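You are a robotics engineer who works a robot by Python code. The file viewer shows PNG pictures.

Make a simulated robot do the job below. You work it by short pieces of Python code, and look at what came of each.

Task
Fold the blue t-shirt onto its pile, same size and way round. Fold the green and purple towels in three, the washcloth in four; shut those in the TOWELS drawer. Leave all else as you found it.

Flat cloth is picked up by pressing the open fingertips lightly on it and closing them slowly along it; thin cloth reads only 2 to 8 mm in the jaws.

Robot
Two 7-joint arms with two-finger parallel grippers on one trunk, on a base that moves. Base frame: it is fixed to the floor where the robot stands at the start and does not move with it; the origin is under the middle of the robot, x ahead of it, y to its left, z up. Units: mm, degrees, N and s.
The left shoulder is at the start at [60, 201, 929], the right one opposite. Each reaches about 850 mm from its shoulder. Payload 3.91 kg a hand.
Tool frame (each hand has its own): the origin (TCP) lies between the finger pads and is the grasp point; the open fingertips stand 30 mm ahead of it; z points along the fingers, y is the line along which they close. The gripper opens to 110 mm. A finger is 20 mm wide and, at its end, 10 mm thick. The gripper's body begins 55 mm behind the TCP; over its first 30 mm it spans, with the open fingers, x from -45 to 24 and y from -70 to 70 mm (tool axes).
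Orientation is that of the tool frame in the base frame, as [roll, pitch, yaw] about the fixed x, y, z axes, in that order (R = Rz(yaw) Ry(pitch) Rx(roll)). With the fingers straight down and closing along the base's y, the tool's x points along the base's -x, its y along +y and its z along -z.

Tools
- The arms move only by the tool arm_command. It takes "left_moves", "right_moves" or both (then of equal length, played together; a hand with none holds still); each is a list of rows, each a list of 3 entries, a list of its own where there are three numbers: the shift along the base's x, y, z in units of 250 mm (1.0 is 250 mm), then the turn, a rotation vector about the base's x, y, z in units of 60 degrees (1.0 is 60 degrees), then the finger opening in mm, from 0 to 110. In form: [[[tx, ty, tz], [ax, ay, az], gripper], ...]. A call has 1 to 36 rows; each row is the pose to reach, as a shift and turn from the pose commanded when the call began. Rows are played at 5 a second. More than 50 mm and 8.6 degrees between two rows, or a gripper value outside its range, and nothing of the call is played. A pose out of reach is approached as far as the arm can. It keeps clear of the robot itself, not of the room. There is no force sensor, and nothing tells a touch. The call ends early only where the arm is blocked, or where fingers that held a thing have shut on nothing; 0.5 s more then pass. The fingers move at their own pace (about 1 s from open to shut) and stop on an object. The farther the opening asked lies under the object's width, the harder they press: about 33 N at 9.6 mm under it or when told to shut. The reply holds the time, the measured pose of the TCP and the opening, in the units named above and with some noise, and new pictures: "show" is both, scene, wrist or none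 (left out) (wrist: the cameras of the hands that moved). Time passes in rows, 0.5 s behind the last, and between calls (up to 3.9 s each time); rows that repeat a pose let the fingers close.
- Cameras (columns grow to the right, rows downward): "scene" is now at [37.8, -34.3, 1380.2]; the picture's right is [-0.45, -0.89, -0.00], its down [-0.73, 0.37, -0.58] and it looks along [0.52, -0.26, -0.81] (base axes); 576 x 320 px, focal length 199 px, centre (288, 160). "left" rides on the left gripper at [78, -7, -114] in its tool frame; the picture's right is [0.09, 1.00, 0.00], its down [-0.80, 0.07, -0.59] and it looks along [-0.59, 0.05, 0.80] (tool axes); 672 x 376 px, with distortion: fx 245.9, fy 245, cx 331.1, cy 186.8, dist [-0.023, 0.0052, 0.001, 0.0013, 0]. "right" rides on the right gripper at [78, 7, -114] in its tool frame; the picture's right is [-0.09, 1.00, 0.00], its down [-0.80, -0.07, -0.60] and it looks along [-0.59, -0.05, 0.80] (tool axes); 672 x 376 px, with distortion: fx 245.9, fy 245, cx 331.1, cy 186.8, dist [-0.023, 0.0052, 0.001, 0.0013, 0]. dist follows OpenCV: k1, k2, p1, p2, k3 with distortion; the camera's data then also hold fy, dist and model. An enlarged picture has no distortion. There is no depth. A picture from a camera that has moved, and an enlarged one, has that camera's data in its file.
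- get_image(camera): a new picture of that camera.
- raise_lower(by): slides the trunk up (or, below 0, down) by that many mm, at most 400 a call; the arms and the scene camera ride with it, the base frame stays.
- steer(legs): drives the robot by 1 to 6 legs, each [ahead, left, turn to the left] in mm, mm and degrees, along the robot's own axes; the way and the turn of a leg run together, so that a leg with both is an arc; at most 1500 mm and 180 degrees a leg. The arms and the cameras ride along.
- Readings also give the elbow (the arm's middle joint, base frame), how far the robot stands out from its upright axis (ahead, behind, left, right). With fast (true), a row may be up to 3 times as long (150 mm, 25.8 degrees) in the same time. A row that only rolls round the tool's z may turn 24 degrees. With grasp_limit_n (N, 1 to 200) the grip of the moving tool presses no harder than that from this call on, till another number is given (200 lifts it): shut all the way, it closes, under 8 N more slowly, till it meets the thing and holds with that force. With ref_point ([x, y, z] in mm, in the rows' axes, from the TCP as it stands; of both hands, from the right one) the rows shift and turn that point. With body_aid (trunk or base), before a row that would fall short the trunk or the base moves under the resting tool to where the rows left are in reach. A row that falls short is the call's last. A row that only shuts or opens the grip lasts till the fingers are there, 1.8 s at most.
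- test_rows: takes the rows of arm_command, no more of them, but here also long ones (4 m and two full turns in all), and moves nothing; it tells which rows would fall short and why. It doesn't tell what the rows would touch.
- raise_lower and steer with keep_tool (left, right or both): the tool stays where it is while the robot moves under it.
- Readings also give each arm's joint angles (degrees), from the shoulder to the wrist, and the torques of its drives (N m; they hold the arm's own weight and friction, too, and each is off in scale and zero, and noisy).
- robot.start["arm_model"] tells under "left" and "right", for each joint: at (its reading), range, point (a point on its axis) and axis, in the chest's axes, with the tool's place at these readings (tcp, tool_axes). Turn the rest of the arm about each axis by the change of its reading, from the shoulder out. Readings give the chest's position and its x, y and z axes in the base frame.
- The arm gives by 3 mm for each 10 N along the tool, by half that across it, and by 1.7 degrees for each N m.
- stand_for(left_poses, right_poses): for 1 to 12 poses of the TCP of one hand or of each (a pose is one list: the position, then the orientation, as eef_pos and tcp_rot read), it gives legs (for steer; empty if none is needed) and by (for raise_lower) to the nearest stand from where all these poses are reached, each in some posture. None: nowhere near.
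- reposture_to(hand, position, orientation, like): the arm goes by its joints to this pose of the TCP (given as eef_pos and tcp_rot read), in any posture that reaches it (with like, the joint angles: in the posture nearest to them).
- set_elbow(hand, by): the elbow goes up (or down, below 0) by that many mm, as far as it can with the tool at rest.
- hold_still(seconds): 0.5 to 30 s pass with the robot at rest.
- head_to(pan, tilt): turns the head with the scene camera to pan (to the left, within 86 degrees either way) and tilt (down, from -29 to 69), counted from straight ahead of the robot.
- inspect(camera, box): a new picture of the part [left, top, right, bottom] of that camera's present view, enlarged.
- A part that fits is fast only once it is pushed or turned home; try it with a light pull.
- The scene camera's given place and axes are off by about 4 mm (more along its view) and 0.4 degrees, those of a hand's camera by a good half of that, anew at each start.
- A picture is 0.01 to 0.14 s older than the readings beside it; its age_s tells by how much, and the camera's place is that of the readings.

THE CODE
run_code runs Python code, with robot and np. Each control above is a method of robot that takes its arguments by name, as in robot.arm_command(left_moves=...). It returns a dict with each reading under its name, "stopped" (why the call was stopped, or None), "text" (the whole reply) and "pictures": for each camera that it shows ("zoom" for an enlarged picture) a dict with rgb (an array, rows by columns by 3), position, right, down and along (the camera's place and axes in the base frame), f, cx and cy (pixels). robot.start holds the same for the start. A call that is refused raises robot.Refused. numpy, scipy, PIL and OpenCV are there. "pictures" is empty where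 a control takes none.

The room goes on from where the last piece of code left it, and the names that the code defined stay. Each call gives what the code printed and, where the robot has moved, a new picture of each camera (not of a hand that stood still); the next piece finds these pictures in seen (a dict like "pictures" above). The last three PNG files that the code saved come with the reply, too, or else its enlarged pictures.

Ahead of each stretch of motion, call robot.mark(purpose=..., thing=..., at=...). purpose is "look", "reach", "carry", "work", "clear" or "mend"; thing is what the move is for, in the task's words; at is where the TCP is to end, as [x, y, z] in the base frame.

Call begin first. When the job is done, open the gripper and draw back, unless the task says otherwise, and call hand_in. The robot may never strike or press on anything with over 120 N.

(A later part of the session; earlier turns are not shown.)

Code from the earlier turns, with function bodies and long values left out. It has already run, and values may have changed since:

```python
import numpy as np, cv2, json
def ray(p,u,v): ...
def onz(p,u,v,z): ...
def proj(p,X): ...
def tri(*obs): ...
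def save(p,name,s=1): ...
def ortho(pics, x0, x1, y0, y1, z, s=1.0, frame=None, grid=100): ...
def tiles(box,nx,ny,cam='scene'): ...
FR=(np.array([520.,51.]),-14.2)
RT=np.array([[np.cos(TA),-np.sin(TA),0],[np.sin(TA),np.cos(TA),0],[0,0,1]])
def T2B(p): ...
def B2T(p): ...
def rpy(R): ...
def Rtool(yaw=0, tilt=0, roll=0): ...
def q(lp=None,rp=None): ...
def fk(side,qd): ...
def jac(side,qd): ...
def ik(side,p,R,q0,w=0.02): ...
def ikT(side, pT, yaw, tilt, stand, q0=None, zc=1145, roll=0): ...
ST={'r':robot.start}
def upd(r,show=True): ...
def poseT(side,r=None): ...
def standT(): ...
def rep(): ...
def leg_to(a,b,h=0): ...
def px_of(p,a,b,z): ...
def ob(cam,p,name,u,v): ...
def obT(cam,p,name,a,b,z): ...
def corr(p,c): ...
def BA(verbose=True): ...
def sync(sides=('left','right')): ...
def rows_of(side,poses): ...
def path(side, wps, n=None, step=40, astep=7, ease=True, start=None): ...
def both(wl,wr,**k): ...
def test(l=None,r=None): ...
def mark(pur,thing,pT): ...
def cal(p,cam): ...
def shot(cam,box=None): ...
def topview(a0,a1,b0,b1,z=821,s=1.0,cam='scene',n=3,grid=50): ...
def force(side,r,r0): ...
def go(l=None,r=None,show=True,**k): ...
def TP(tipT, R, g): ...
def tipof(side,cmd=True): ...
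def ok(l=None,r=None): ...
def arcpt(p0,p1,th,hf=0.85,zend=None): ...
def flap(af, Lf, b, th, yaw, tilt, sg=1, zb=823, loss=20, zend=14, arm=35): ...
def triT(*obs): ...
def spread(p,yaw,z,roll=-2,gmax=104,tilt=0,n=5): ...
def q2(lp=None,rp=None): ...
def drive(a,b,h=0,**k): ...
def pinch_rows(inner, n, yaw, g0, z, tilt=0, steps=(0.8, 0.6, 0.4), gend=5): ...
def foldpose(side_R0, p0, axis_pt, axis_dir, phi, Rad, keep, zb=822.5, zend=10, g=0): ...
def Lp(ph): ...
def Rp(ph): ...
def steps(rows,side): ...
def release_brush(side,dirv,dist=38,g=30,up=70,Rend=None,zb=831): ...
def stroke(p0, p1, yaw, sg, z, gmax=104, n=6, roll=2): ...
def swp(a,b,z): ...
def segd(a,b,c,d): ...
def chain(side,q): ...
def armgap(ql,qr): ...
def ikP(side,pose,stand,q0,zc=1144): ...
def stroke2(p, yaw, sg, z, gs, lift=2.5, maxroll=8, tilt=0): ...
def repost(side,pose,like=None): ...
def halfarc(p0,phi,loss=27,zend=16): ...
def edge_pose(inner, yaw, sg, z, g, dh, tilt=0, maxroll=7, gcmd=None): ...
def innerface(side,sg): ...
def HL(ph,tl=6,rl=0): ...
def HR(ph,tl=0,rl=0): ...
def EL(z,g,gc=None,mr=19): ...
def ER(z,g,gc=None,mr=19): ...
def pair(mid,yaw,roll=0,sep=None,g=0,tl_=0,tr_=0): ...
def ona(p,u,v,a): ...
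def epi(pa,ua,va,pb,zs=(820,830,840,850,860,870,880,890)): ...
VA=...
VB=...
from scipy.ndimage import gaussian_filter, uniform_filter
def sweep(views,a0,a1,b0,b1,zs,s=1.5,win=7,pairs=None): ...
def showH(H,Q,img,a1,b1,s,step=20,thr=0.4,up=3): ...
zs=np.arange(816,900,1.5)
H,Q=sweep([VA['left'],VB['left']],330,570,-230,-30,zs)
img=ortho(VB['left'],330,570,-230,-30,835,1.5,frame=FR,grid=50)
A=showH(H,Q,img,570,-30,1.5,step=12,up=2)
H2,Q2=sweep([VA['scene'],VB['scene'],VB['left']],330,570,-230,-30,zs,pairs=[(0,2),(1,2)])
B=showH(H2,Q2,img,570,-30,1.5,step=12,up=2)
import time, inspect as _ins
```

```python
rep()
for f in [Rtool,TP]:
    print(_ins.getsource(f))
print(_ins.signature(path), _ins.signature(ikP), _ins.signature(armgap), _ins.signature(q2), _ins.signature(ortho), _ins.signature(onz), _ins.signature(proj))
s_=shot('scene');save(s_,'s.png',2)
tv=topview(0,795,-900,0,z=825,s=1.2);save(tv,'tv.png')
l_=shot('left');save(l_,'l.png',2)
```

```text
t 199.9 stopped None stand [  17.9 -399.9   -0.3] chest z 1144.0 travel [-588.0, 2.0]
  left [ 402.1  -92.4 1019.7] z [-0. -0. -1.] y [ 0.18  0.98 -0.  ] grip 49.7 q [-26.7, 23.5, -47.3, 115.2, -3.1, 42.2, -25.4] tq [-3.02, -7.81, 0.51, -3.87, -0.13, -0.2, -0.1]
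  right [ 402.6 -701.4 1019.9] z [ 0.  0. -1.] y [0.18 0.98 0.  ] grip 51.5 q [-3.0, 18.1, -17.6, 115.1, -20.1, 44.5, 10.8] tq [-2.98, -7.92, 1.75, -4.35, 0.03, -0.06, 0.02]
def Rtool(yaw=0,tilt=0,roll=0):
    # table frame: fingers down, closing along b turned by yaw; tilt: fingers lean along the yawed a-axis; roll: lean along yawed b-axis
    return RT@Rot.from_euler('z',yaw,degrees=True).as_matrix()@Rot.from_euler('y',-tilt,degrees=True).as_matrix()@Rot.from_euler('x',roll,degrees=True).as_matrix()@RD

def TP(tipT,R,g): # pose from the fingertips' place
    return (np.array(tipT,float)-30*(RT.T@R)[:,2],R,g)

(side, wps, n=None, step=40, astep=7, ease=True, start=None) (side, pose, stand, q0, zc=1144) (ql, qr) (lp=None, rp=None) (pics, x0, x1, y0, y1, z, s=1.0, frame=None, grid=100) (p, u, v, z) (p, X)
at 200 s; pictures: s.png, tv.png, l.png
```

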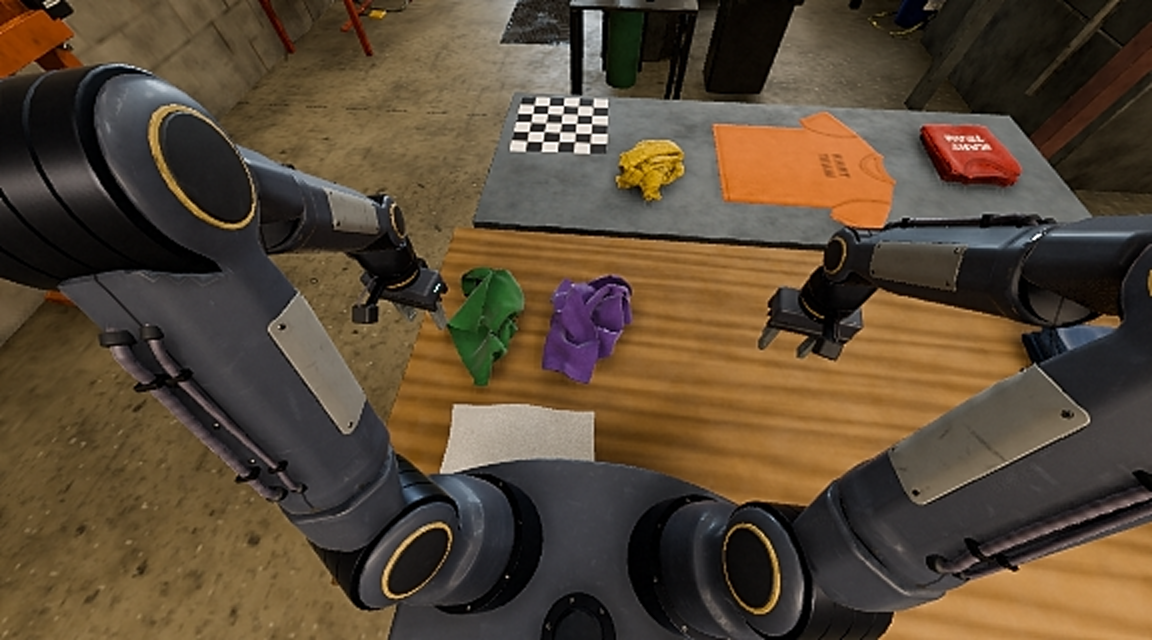

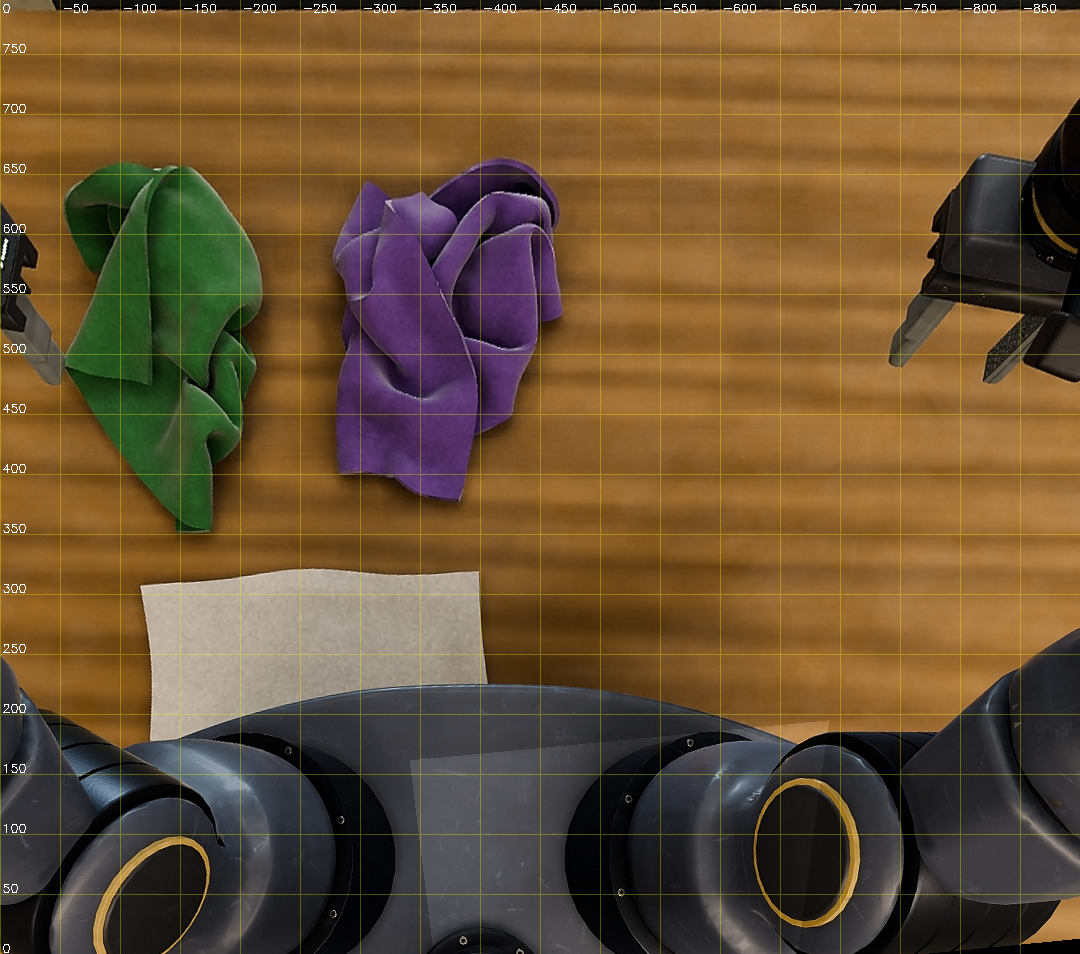

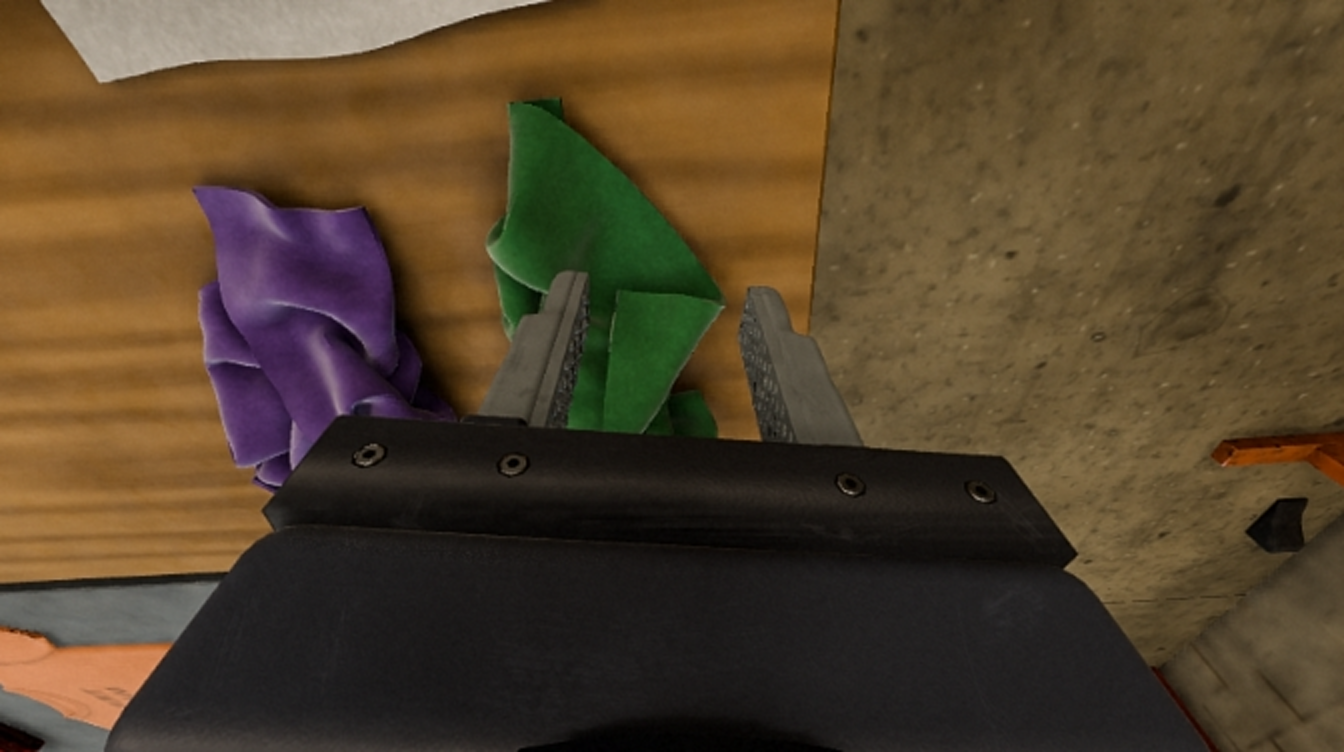

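```python
print([ (j['range']) for j in robot.start['arm_model']['right']['joints']] if 'joints' in robot.start['arm_model']['right'] else robot.start['arm_model']['right'])
for yaw in (85,-95):
    for tilt in (0,10,20):
        t_=tilt if yaw>0 else -tilt
        R=Rtool(yaw,t_)
        print(yaw,t_,(RT.T@R)[:,2].round(2))
        rows=path('right',[TP([470,-250,980],R,36),TP([492,-113,900],R,36),TP([492,-113,826],R,36)])
        ok(None,rows)
```

```text
{'at': [9.02, -0.99, -5.96, 111.1, -21.3, 66.02, -6.92], 'range': [[-129.0, 129.0], [-84.0, 118.0], [-147.0, 147.0], [2.0, 152.0], [-164.0, 164.0], [-115.0, 115.0], [-172.0, 172.0]], 'point': [[58.8, -145.5, -150.7], [58.6, -200.5, 0.5], [56.7, -234.9, 95.9], [52.3, -315.2, 318.4], [143.0, -326.2, 278.0], [335.6, -349.5, 192.1], [335.7, -349.5, 122.1]], 'axis': [[0.0014, 0.342, -0.9397], [0.1562, 0.9281, 0.338], [-0.0184, -0.3394, 0.9405], [0.258, 0.9072, 0.3324], [0.9079, -0.1099, -0.4046], [0.1203, 0.9927, 0.0002], [0.002, -0.0001, -1.0]], 'slides': [False, False, False, False, False, False, False], 'tcp': [336.0, -349.5, -12.9], 'tool_axes': [[-1.0, -0.0002, -0.002], [-0.0002, 1.0, -0.0001], [0.002, -0.0001, -1.0]]}
85 0 [ 0.  0. -1.]
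right hand would fall short: row 19, 20 (row 19: the arm would meet the other arm; short by 11.0 mm and 0.0 degrees; the last pose is in reach with the trunk moved by -100.0 mm; with body_aid the robot looks for a place from which the rows are in reach)
85 10 [ 0.02  0.17 -0.98]
every row is in reach
85 20 [ 0.03  0.34 -0.94]
every row is in reach
-95 0 [ 0.  0. -1.]
right hand would fall short: row 18, 19 (row 18: the arm would meet the other arm; short by 21.0 mm and 0.0 degrees; the last pose is in reach with the trunk moved by -100.0 mm; with body_aid the robot looks for a place from which the rows are in reach)
-95 -10 [ 0.02  0.17 -0.98]
every row is in reach
-95 -20 [ 0.03  0.34 -0.94]
every row is in reach
at 200 s; pictures: scene
```

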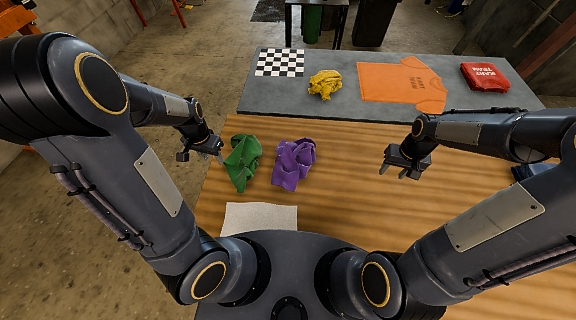

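```python
qL=ST['r']['left_joint angles'];qR=ST['r']['right_joint angles']
st=(0,-400,0)
def chainik(side,poses,st,q0):
    q=np.array(q0,float)
    for nm,P in poses:
        o=ikP(side,P,st,q);q=np.array(o[0]) if isinstance(o,tuple) else o
        print('  ',nm,np.round(q).astype(int),np.round(o[1:],1) if isinstance(o,tuple) else '')
for side,q0,b in (('left',qL,-265),('right',qR,-535)):
    for yw in (-90,90):
        sg=1 if yw<0 else -1
        print(side,yw)
        P=[('mid',TP([420,b,950],Rtool(yw/2),0)),('down',TP([420,b,830],Rtool(yw),0)),('up',TP([430,b,1100],Rtool(yw,0,20*sg),0)),('hang45',TP([430,b,1350],Rtool(yw,0,45*sg),0)),('hang70',TP([430,b,1350],Rtool(yw,0,70*sg),0)),('hang70n',TP([330,b,1350],Rtool(yw,0,70*sg),0)),('lay',TP([600,b,990],Rtool(yw,0,45*sg),0)),('end',TP([430,b,830],Rtool(yw,0,30*sg),0))]
        chainik(side,P,st,q0)
```

```text
left -90
   mid [-35  39 -30 111  -2  38 -32] [0.]
   down [-18  55 -16 109 -20  21 -63] [0.]
   up [-34  12 -13 116 -33  45 -50] [0.]
   hang45 [-43  -5   0  97 -45  68 -45] [0.]
   hang70 [-43 -14   4 119 -77  51 -17] [0.]
   hang70n [-48 -25  16 126 -67  66 -17] [0.]
   lay [   0   42   13  108 -119   31   19] [0.]
   end [  10   59   16  128 -141   49   42] [0.]
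left 90
   mid [-50  48 -51 111  24  40  35] [0.]
   down [-40  66 -44 109  49  28  60] [0.]
   up [-86  47 -91 116  38  48  68] [0.]
   hang45 [-109   49 -124   97   34   62   72] [0.]
   hang70 [-126   51 -127  119   44   25   63] [0.]
   hang70n [-126   76 -144  125   55   50   56] [12.8]
   lay [-61 100 -96 108 122  56  30] [0.]
   end [-72 114 -72 128 138  61  20] [0.]
right -90
   mid [-31  38 -25 111  -8  38  62] [0.]
   down [-28  58 -29 109  13  20  89] [0.]
   up [-62  15 -46 116 -21  42 119] [0.]
   hang45 [-71  -6 -25  97 -48  70 137] [0.]
   hang70 [-71 -15 -19 119 -82  58 165] [0.]
   hang70n [-75 -24  -2 126 -74  78 167] [0.]
   lay [-48  55 -52 108 -39 -13 149] [0.]
   end [-51  77 -48 128 -22 -34 146] [0.]
right 90
   mid [-13  36  -2 111 -29  42 -10] [0.]
   down [ -5  54   1 109 -49  28 -39] [0.]
   up [-13  12  11 116 -39  48 -45] [0.]
   hang45 [-20  -6  20  97 -42  66 -48] [0.]
   hang70 [-18 -15  22 119 -72  44 -19] [0.]
   hang70n [-26 -30  28 126 -59  56 -23] [0.]
   lay [   6   43   21  108 -119   35   15] [0.]
   end [  15   60   21  128 -140   51   37] [0.]
at 200 s; pictures: none, as the robot has not moved
```

```python
def Rf(side,lean=0,dyaw=0,inward=0):
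    # closing along a, camera outboard; lean: fingers lean to +a; inward: lean toward the other hand
    return Rtool(-90+dyaw,inward,lean) if side=='left' else Rtool(90+dyaw,inward,-lean)
print((RT.T@Rf('left',20,0,10))[:,2].round(2),(RT.T@Rf('right',20,0,10))[:,2].round(2))
Rr=Rf('right',0,-5,8)
wl=[TP([385,20,975],Rtool(-50),44),TP([370,70,950],Rf('left'),40)]
wr=[TP([460,-330,985],Rtool(50,4),42),TP([490,-150,950],Rr,36),TP([492,-118,915],Rr,34)]
l,r=both(wl,wr,step=45,astep=8)
if ok(l,r):
    mark('reach','green towel',[492,-122,945])
    go(l,r)
    save(shot('right'),'r.png',2);save(shot('left'),'l.png',2)
```

```text
[ 0.34 -0.16 -0.93] [ 0.34  0.16 -0.93]
every row is in reach
t 204.0 stopped None stand [  17.9 -399.9   -0.3] chest z 1144.0 travel [-588.0, 2.0]
  left [369.8  71.3 979.3] z [ 0. -0. -1.] y [1. 0. 0.] grip 40.7 q [19.7, 22.8, -24.4, 105.1, -8.5, 40.9, -125.2] tq [-3.01, -12.72, 0.69, -3.46, -0.16, -0.06, -0.01]
  right [ 492.1 -122.8  943.8] z [ 0.01  0.14 -0.99] y [-1.    0.09  0.  ] grip 35.6 q [-39.9, 84.7, 16.4, 42.5, -28.8, 64.3, -27.4] tq [-4.79, -19.37, 2.64, -5.2, 0.07, -0.19, -0.01]
  err [-0.2  1.3 -0.7] [ 0.4 -0.7 -0.9]
at 204 s; pictures: scene, right, left, r.png, l.png
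```

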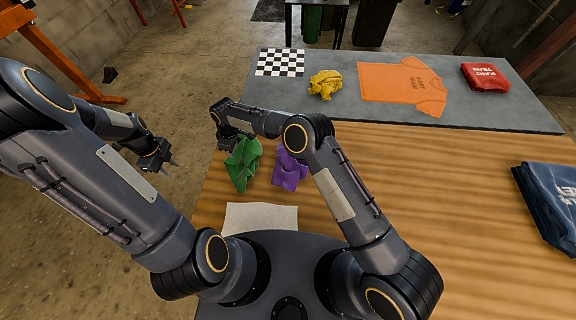

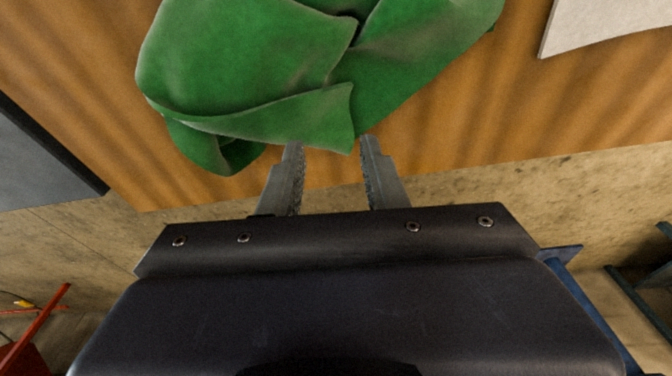

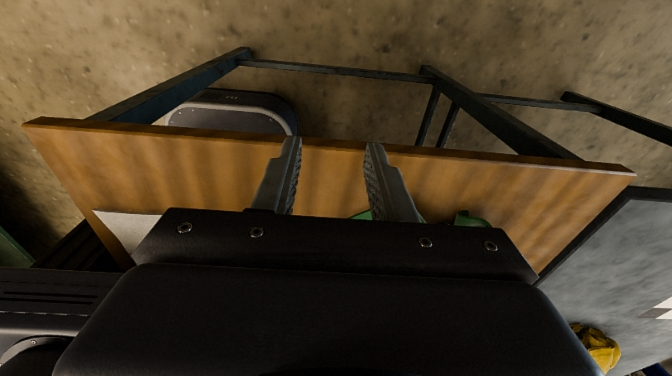

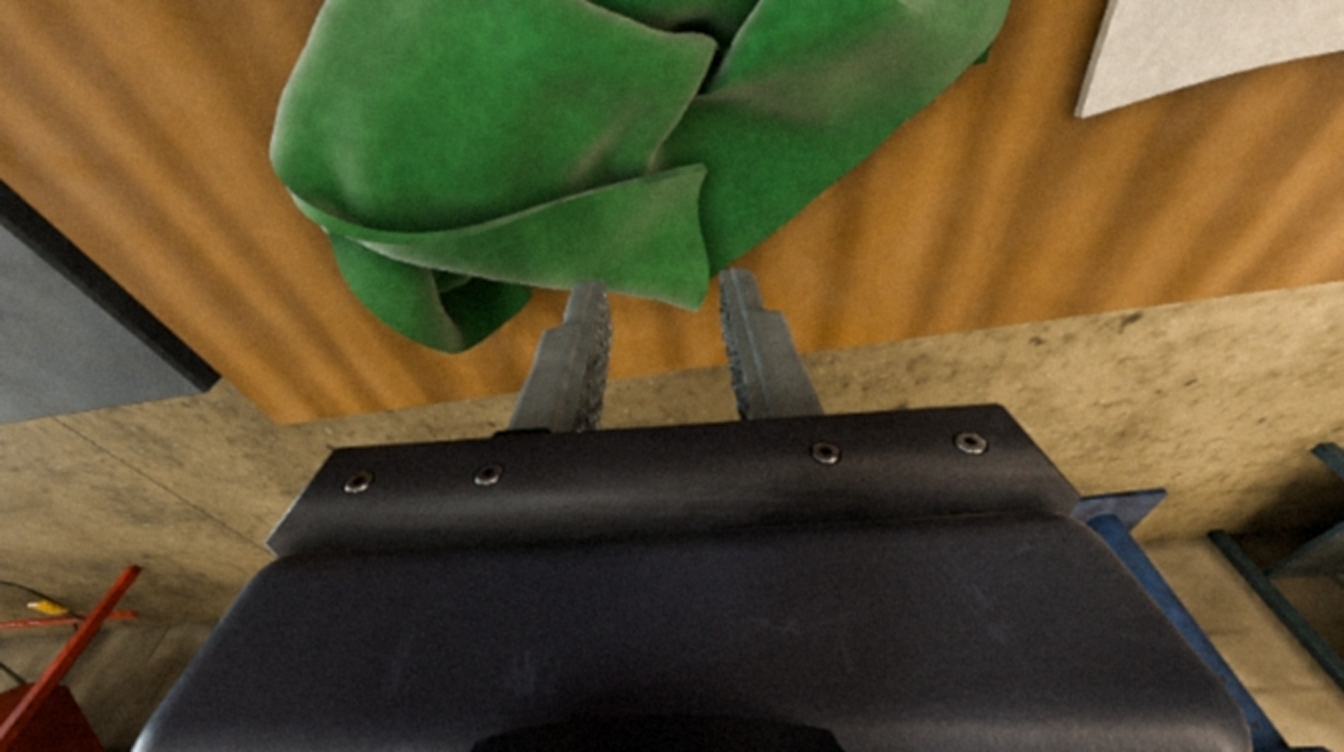

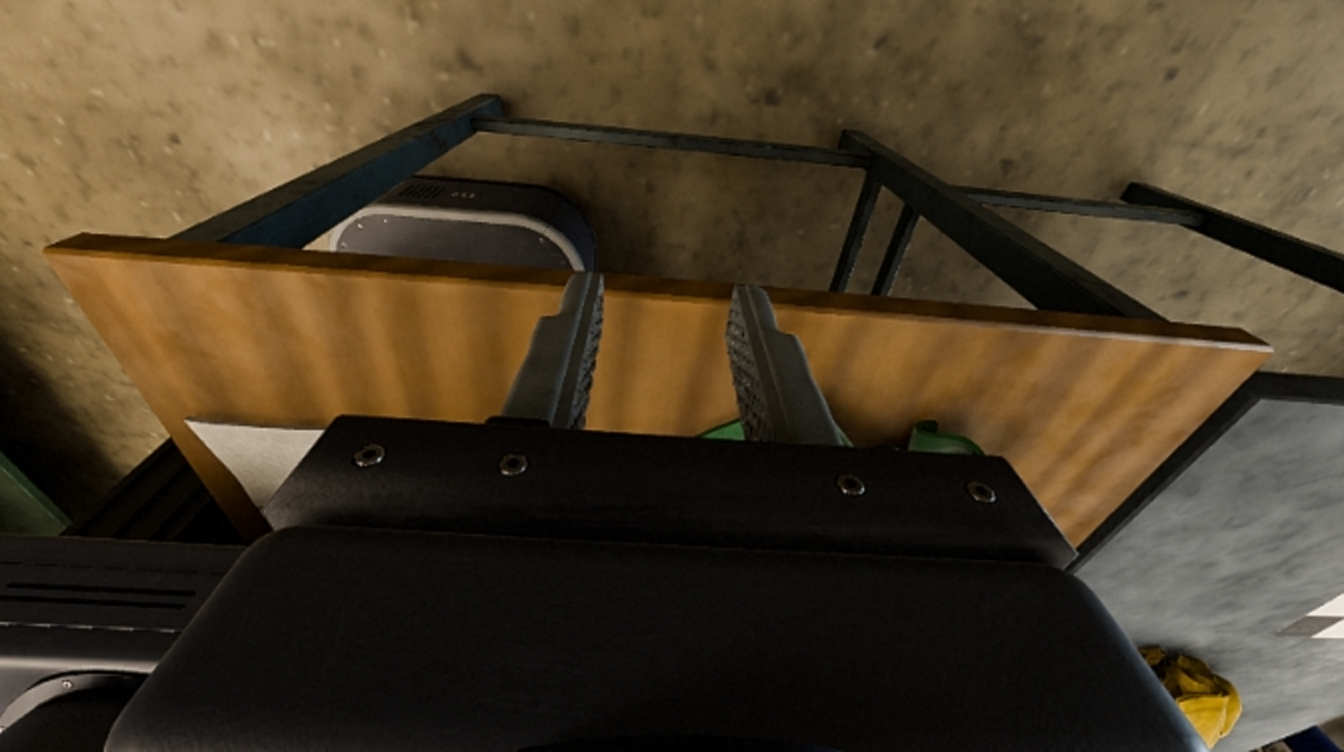

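```python
r_=shot('right')
print('G1',triT((r_,706,165),(l_,617,291)))
print('fold',triT((r_,700,309),(l_,724,305)))
z_=shot('right',[240,50,400,180]);save(z_,'z.png')
for p in ([475,-113,826],[509,-116,826],[509,-116,865],[475,-113,840]):
    print(p,(proj(r_,[T2B(p)])[0]*2).round())
```

```text
G1 (array([ 471.4, -130.5,  833.9]), [1.6, 1.6])
fold (array([483.8, -59.5, 842.2]), [2.2, 2.2])
[475, -113, 826] [[699. 200.]]
[509, -116, 826] [[627. 206.]]
[509, -116, 865] [[624. 248.]]
[475, -113, 840] [[702. 213.]]
at 204 s; pictures: z.png
```

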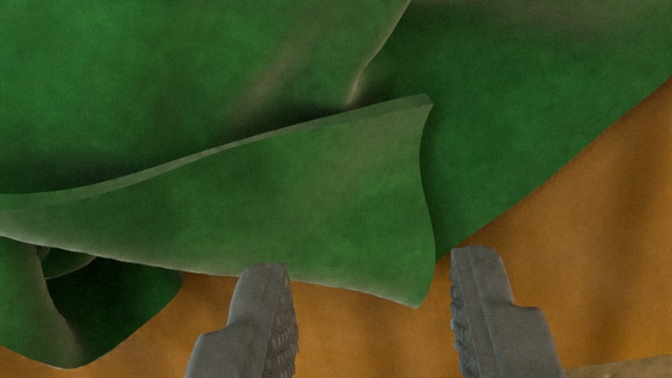

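```python
r0=ST['r']
c=[494,-115]
r=path('right',[TP([*c,870],Rr,34),TP([*c,835],Rr,34)],step=30)+[TP([*c,828],Rr,34),TP([*c,826.2],Rr,34)]
if ok(None,r):
    mark('reach','green towel',[494,-119,856])
    res=go(None,r)
    print(force('right',res,r0),tipof('right',False))
    save(shot('right',[240,70,420,200]),'z.png')
```

```text
every row is in reach
t 205.8 stopped None stand [  17.9 -399.9   -0.3] chest z 1144.1 travel [-588.0, 2.0]
  left [369.7  71.3 979.3] z [ 0. -0. -1.] y [1. 0. 0.] grip 40.7 q [19.7, 22.9, -24.4, 105.0, -8.5, 40.9, -125.2] tq [-3.53, -12.81, 0.53, -3.83, -0.09, -0.11, -0.05]
  right [ 495.1 -119.3  858.4] z [ 0.02  0.13 -0.99] y [-1.    0.09 -0.01] grip 34.2 q [-38.9, 94.8, 14.7, 37.3, -29.5, 58.6, -28.6] tq [-3.59, -15.31, 1.54, -3.65, 0.01, -0.08, 0.0]
  err [-0.3  1.3 -0.7] [ 1.5 -0.1  2.5]
[ 0.7  0.  -7.1] [ 495.60978269 -115.25412415  828.67797221]
at 206 s; pictures: scene, right, z.png
```

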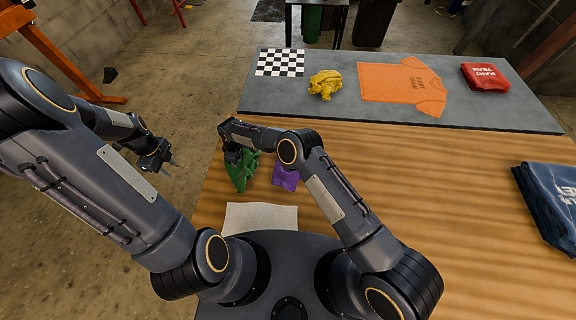

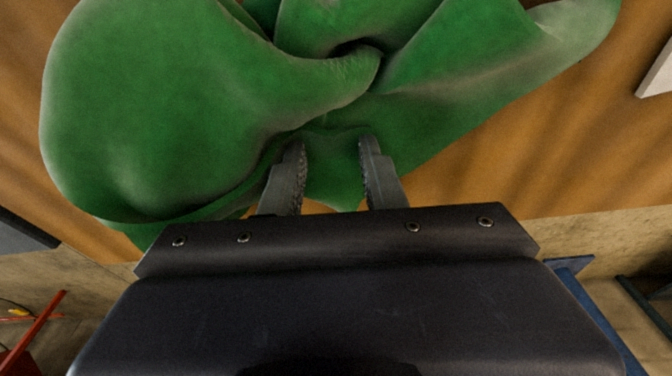

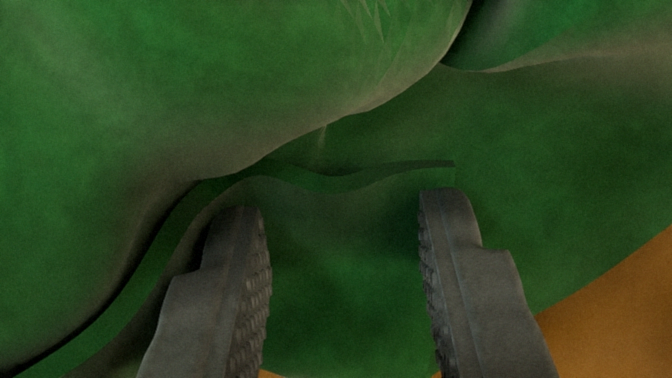

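```python
r=[TP([*c,826.8],Rr,g) for g in (28,22,16,0,0)]
mark('work','green towel',[494,-119,900])
res=go(None,r)
save(shot('right',[240,70,420,200]),'z.png')
```

```text
t 212.8 stopped None stand [  17.9 -399.9   -0.3] chest z 1144.0 travel [-588.0, 2.0]
  left [369.8  71.3 979.4] z [ 0. -0. -1.] y [1. 0. 0.] grip 40.7 q [19.6, 22.8, -24.4, 105.1, -8.5, 40.9, -125.2] tq [-3.04, -12.66, 1.23, -3.69, -0.05, -0.08, -0.07]
  right [ 495.6 -119.6  858.7] z [ 0.02  0.15 -0.99] y [-1.    0.09 -0.  ] grip 8.5 q [-38.6, 94.4, 14.9, 38.1, -29.5, 57.9, -28.9] tq [-4.18, -15.38, 1.98, -2.89, 0.2, 0.41, 0.03]
  err [-0.2  1.3 -0.6] [ 1.9 -0.4  2.2]
at 213 s; pictures: scene, right, z.png
```

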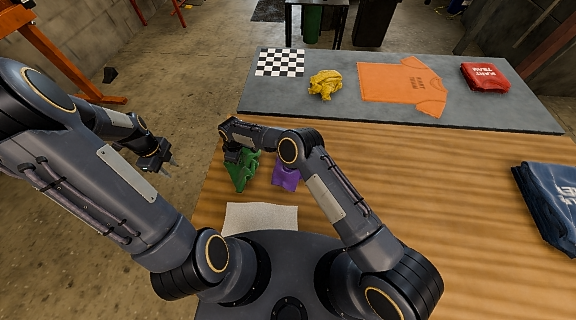

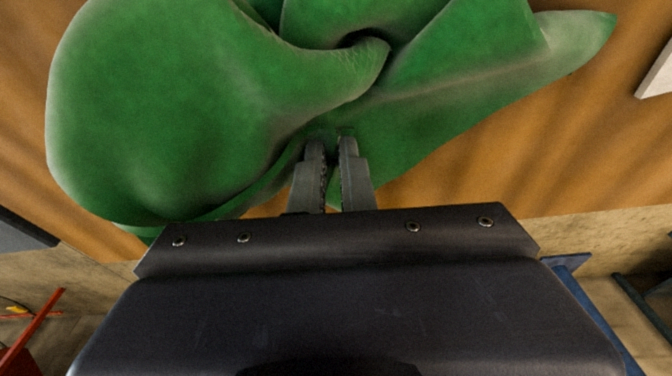

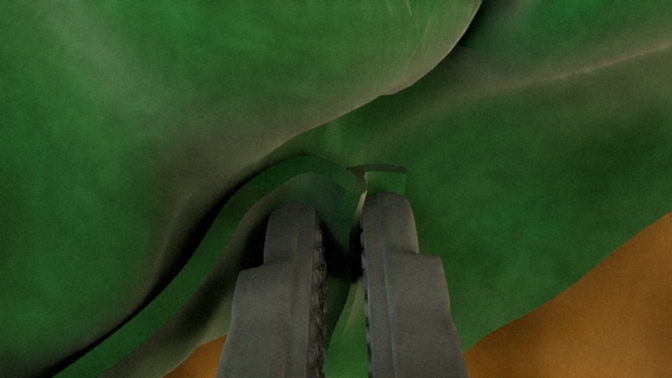

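```python
r=path('right',[TP([492,-117,870],Rr,0),TP([478,-140,925],Rf('right',0,-3,5),0)],step=25)
if ok(None,r):
    mark('work','green towel',[478,-143,955])
    res=go(None,r)
    save(shot('scene',[170,90,330,220]),'z.png');save(shot('right'),'r.png',2)
```

```text
every row is in reach
t 214.3 stopped None stand [  17.9 -399.9   -0.3] chest z 1144.0 travel [-588.0, 2.0]
  left [370.1  71.4 979.4] z [ 0.   -0.01 -1.  ] y [1. 0. 0.] grip 40.7 q [19.6, 22.8, -24.4, 105.0, -8.5, 41.0, -125.2] tq [-3.25, -12.23, 0.99, -3.88, -0.12, -0.07, -0.08]
  right [ 478.6 -143.3  954.4] z [ 0.    0.09 -1.  ] y [-1.    0.05  0.  ] grip 4.2 q [-40.1, 80.3, 14.9, 49.5, -28.7, 64.5, -27.4] tq [-4.67, -18.11, 3.01, -5.61, 0.1, 0.0, -0.07]
  err [ 0.1  1.4 -0.6] [ 0.7 -0.7 -0.5]
at 214 s; pictures: scene, right, z.png, r.png
```

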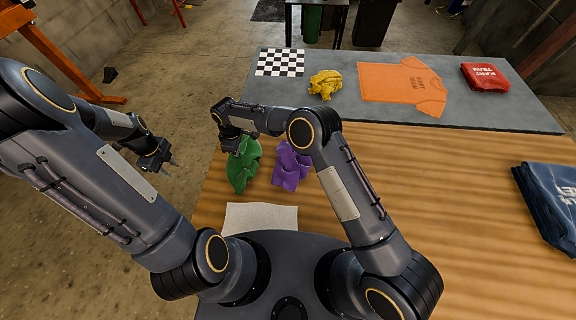

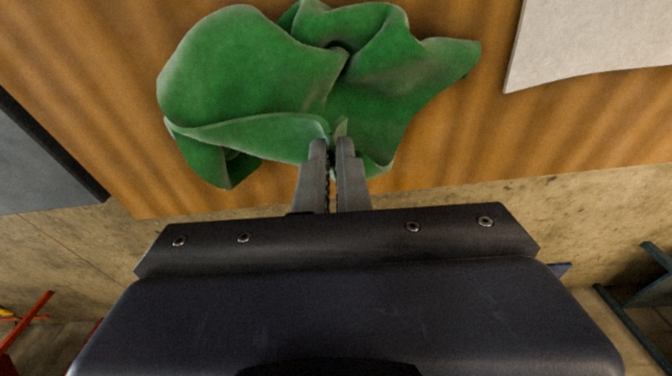

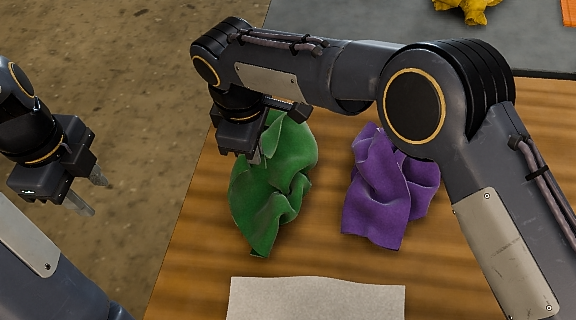

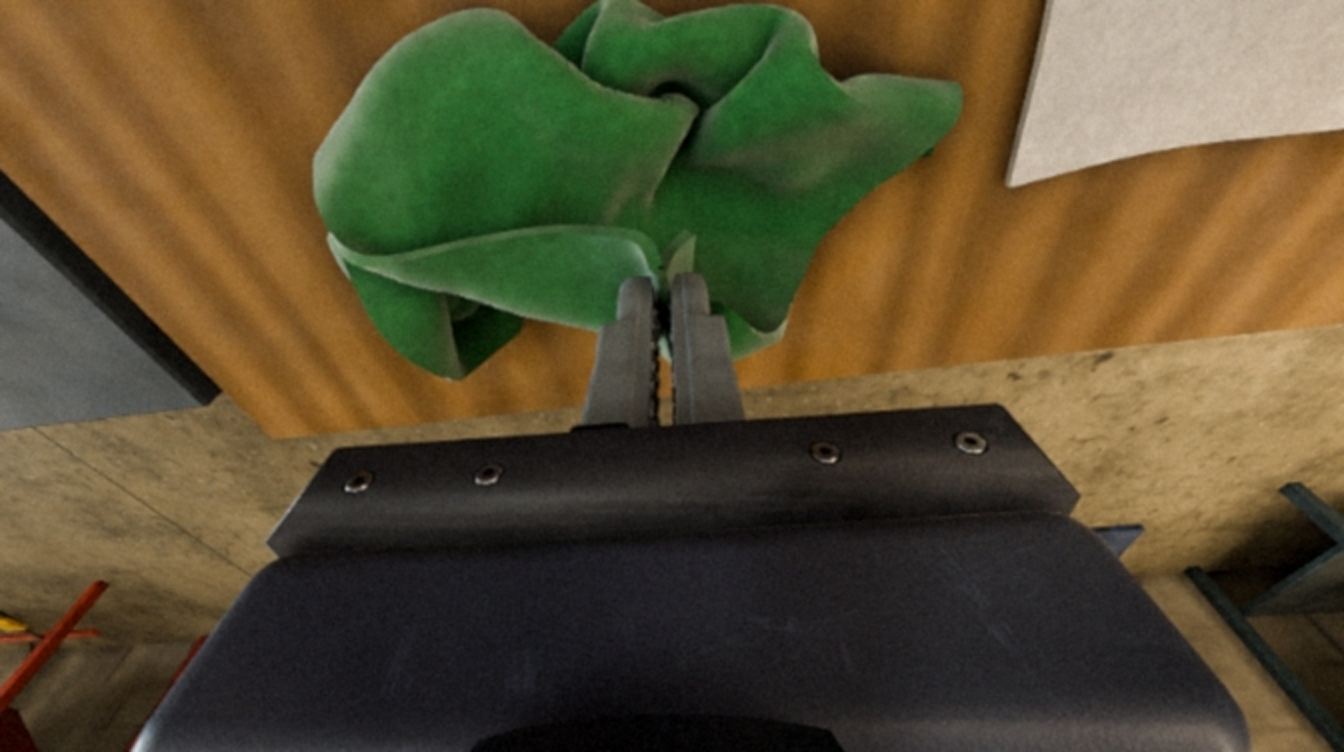

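```python
r=path('right',[TP([445,-235,970],Rf('right',0,0,5),0),TP([412,-345,990],Rf('right',0,0,8),0)],step=30)
if ok(None,r):
    mark('work','green towel',[412,-349,1020])
    res=go(None,r)
    save(shot('scene',[170,90,350,230]),'z.png',2);save(shot('right'),'r.png',2)
```

```text
every row is in reach
t 216.5 stopped None stand [  17.9 -399.9   -0.3] chest z 1143.5 travel [-588.0, 2.0]
  left [370.1  71.4 979.4] z [ 0.   -0.01 -1.  ] y [1. 0. 0.] grip 40.7 q [19.8, 22.9, -24.3, 104.9, -8.4, 41.1, -125.3] tq [-3.22, -11.78, 0.88, -3.89, -0.17, -0.19, -0.03]
  right [ 412.3 -349.9 1019.8] z [ 0.    0.14 -0.99] y [-1.  0.  0.] grip 4.2 q [-21.9, 42.9, 17.7, 102.6, -30.4, 47.4, -31.0] tq [-4.27, -11.38, 3.73, -4.71, 0.15, -0.06, -0.08]
  err [ 0.1  1.4 -0.6] [ 0.3 -0.8  0.1]
at 217 s; pictures: scene, right, z.png, r.png
```

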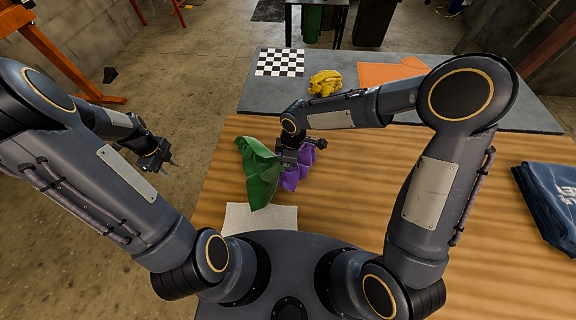

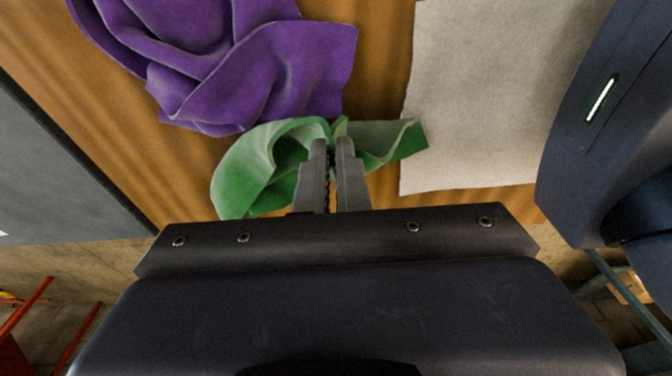

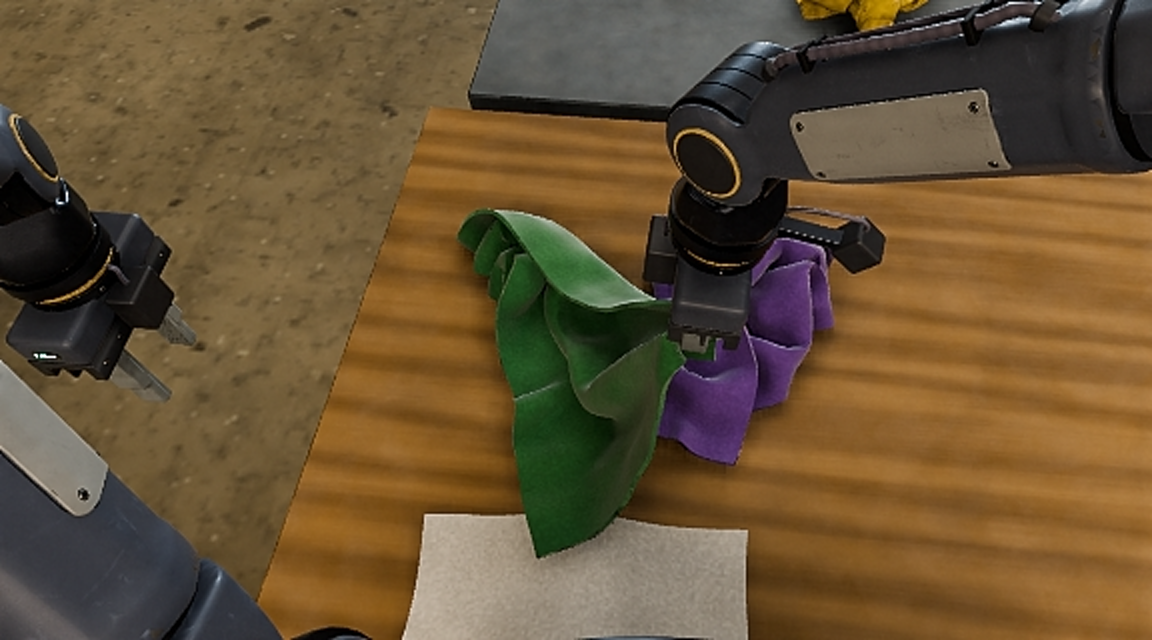

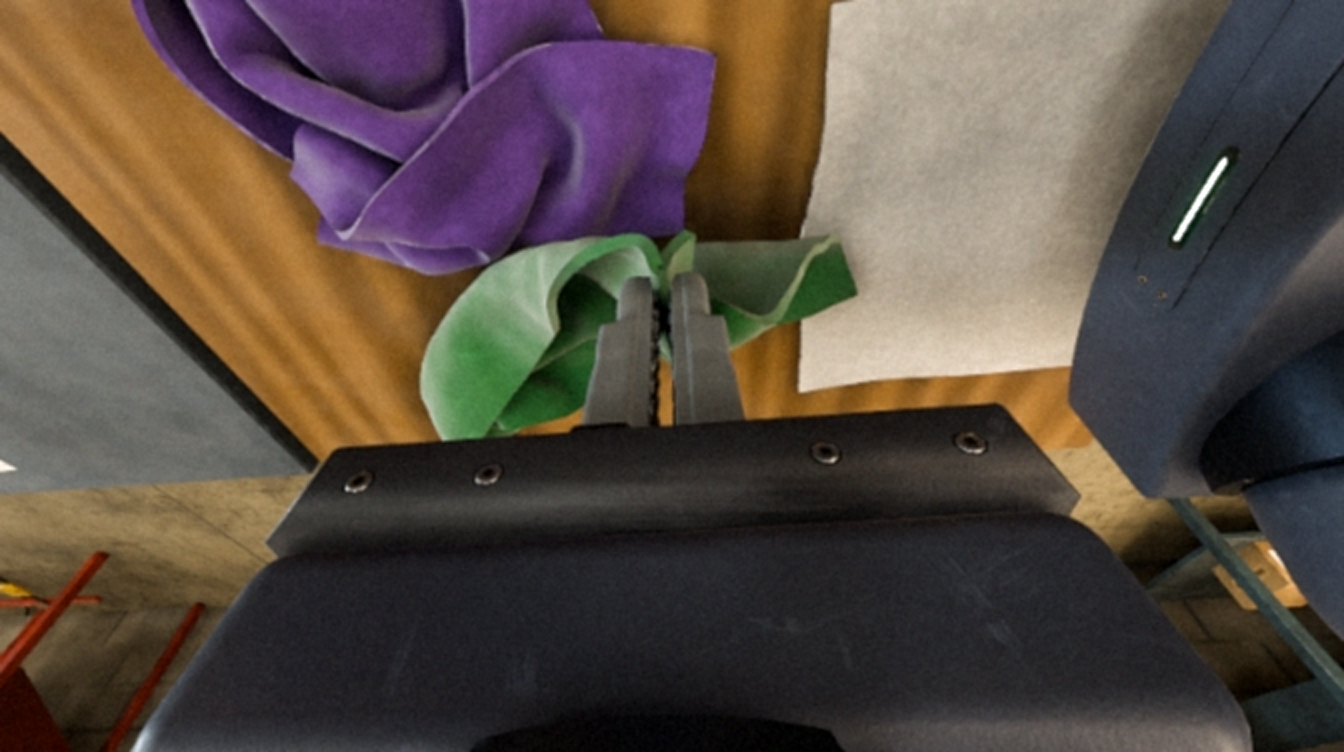

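```python
tv=topview(220,700,-500,-50,z=824,s=2);save(tv,'tv.png')
r_=shot('right');z1=shot('right',[330,90,450,190]);save(z1,'z1.png',2)
z2=shot('scene',[230,160,300,220]);save(z2,'z2.png',2)
```

```text
at 218 s; pictures: tv.png, z1.png, z2.png
```

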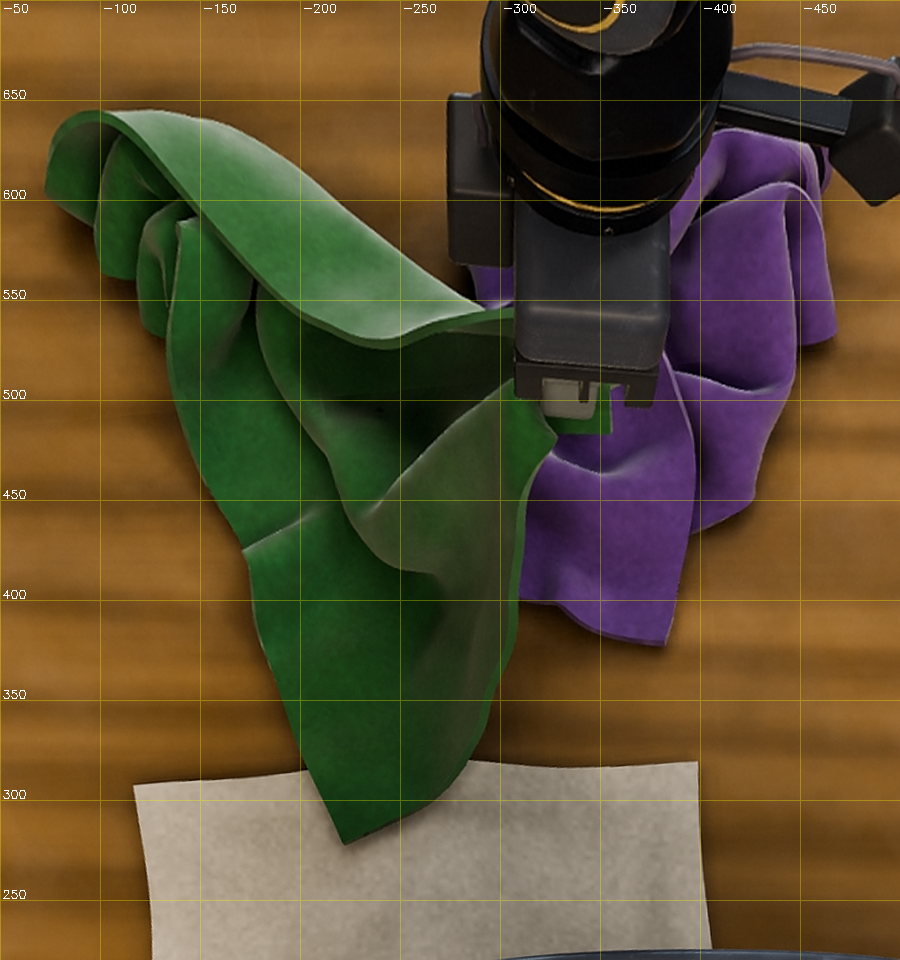

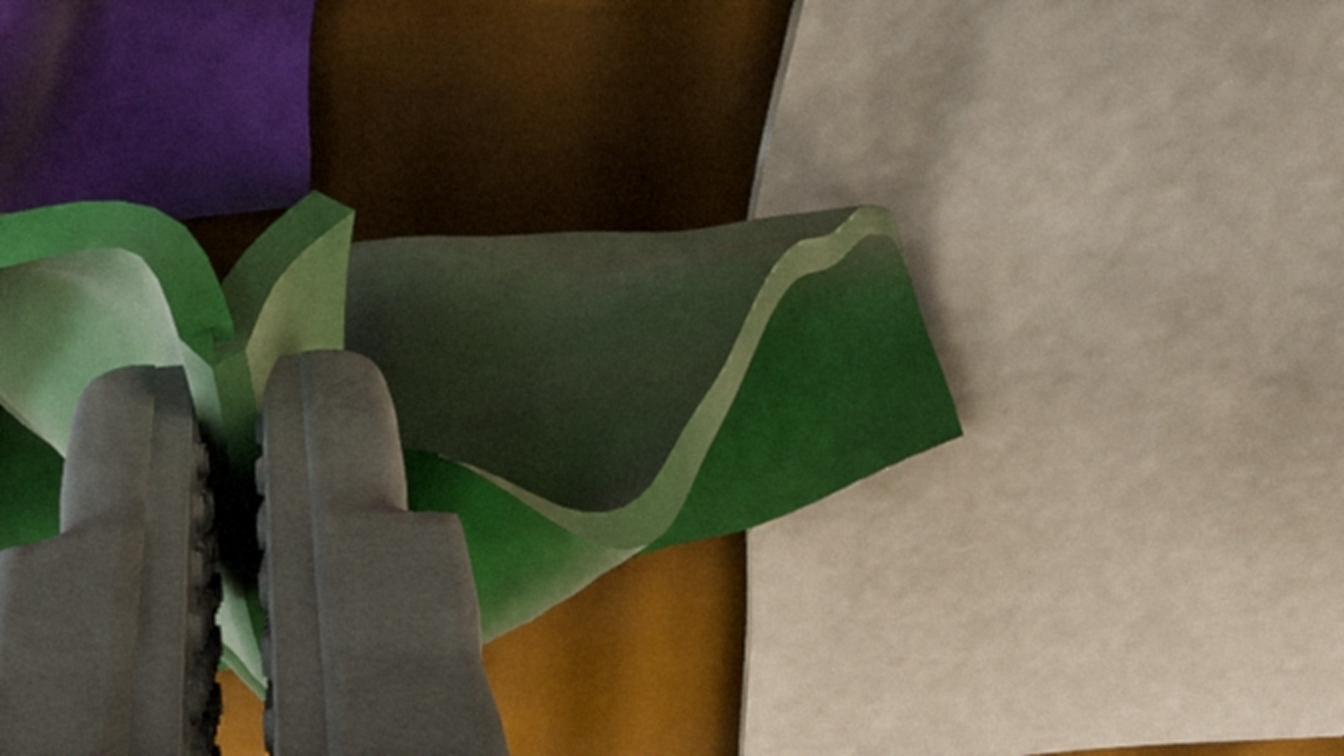

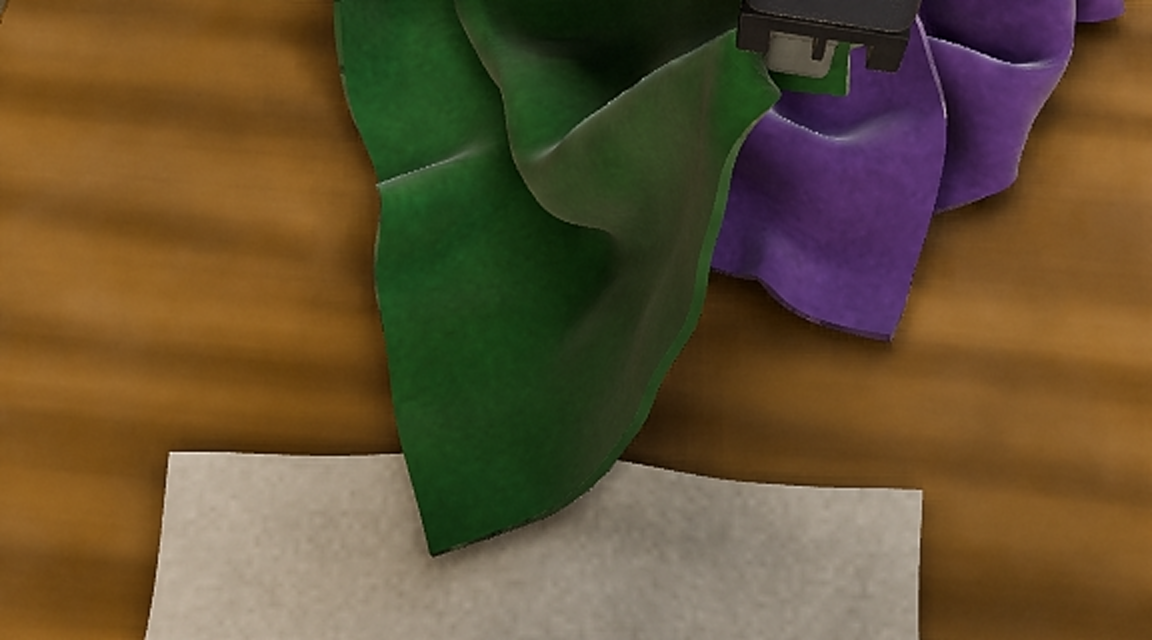

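```python
wl=[TP([345,-60,955],Rf('left',0,8,5),38),TP([335,-185,930],Rf('left',0,15,8),36)]
wr=[TP([520,-385,985],Rf('right',0,0,10),0)]
l,r=both(wl,wr,step=35)
if ok(l,r):
    mark('work','green towel',[520,-390,1015])
    res=go(l,r)
    save(topview(220,700,-500,-50,z=824,s=2),'tv.png');save(shot('left'),'l.png',2)
```

```text
every row is in reach
t 220.1 stopped None stand [  17.9 -399.9   -0.3] chest z 1143.4 travel [-588.0, 2.0]
  left [ 334.  -180.3  959.8] z [ 0.04 -0.14 -0.99] y [0.97 0.26 0.  ] grip 37.7 q [-13.3, 22.1, -23.8, 134.7, -8.4, 21.0, -76.3] tq [-2.6, -8.71, 1.57, -2.38, 0.02, -0.08, -0.09]
  right [ 520.1 -391.7 1014.3] z [ 0.    0.18 -0.98] y [-1.  0. -0.] grip 4.2 q [-10.9, 49.6, 18.5, 85.4, -29.0, 54.2, -47.5] tq [-5.48, -14.59, 3.86, -4.52, 0.02, -0.24, -0.01]
  err [0.1 0.7 0.1] [ 0.1 -1.5 -0.2]
at 220 s; pictures: scene, right, left, tv.png, l.png
```

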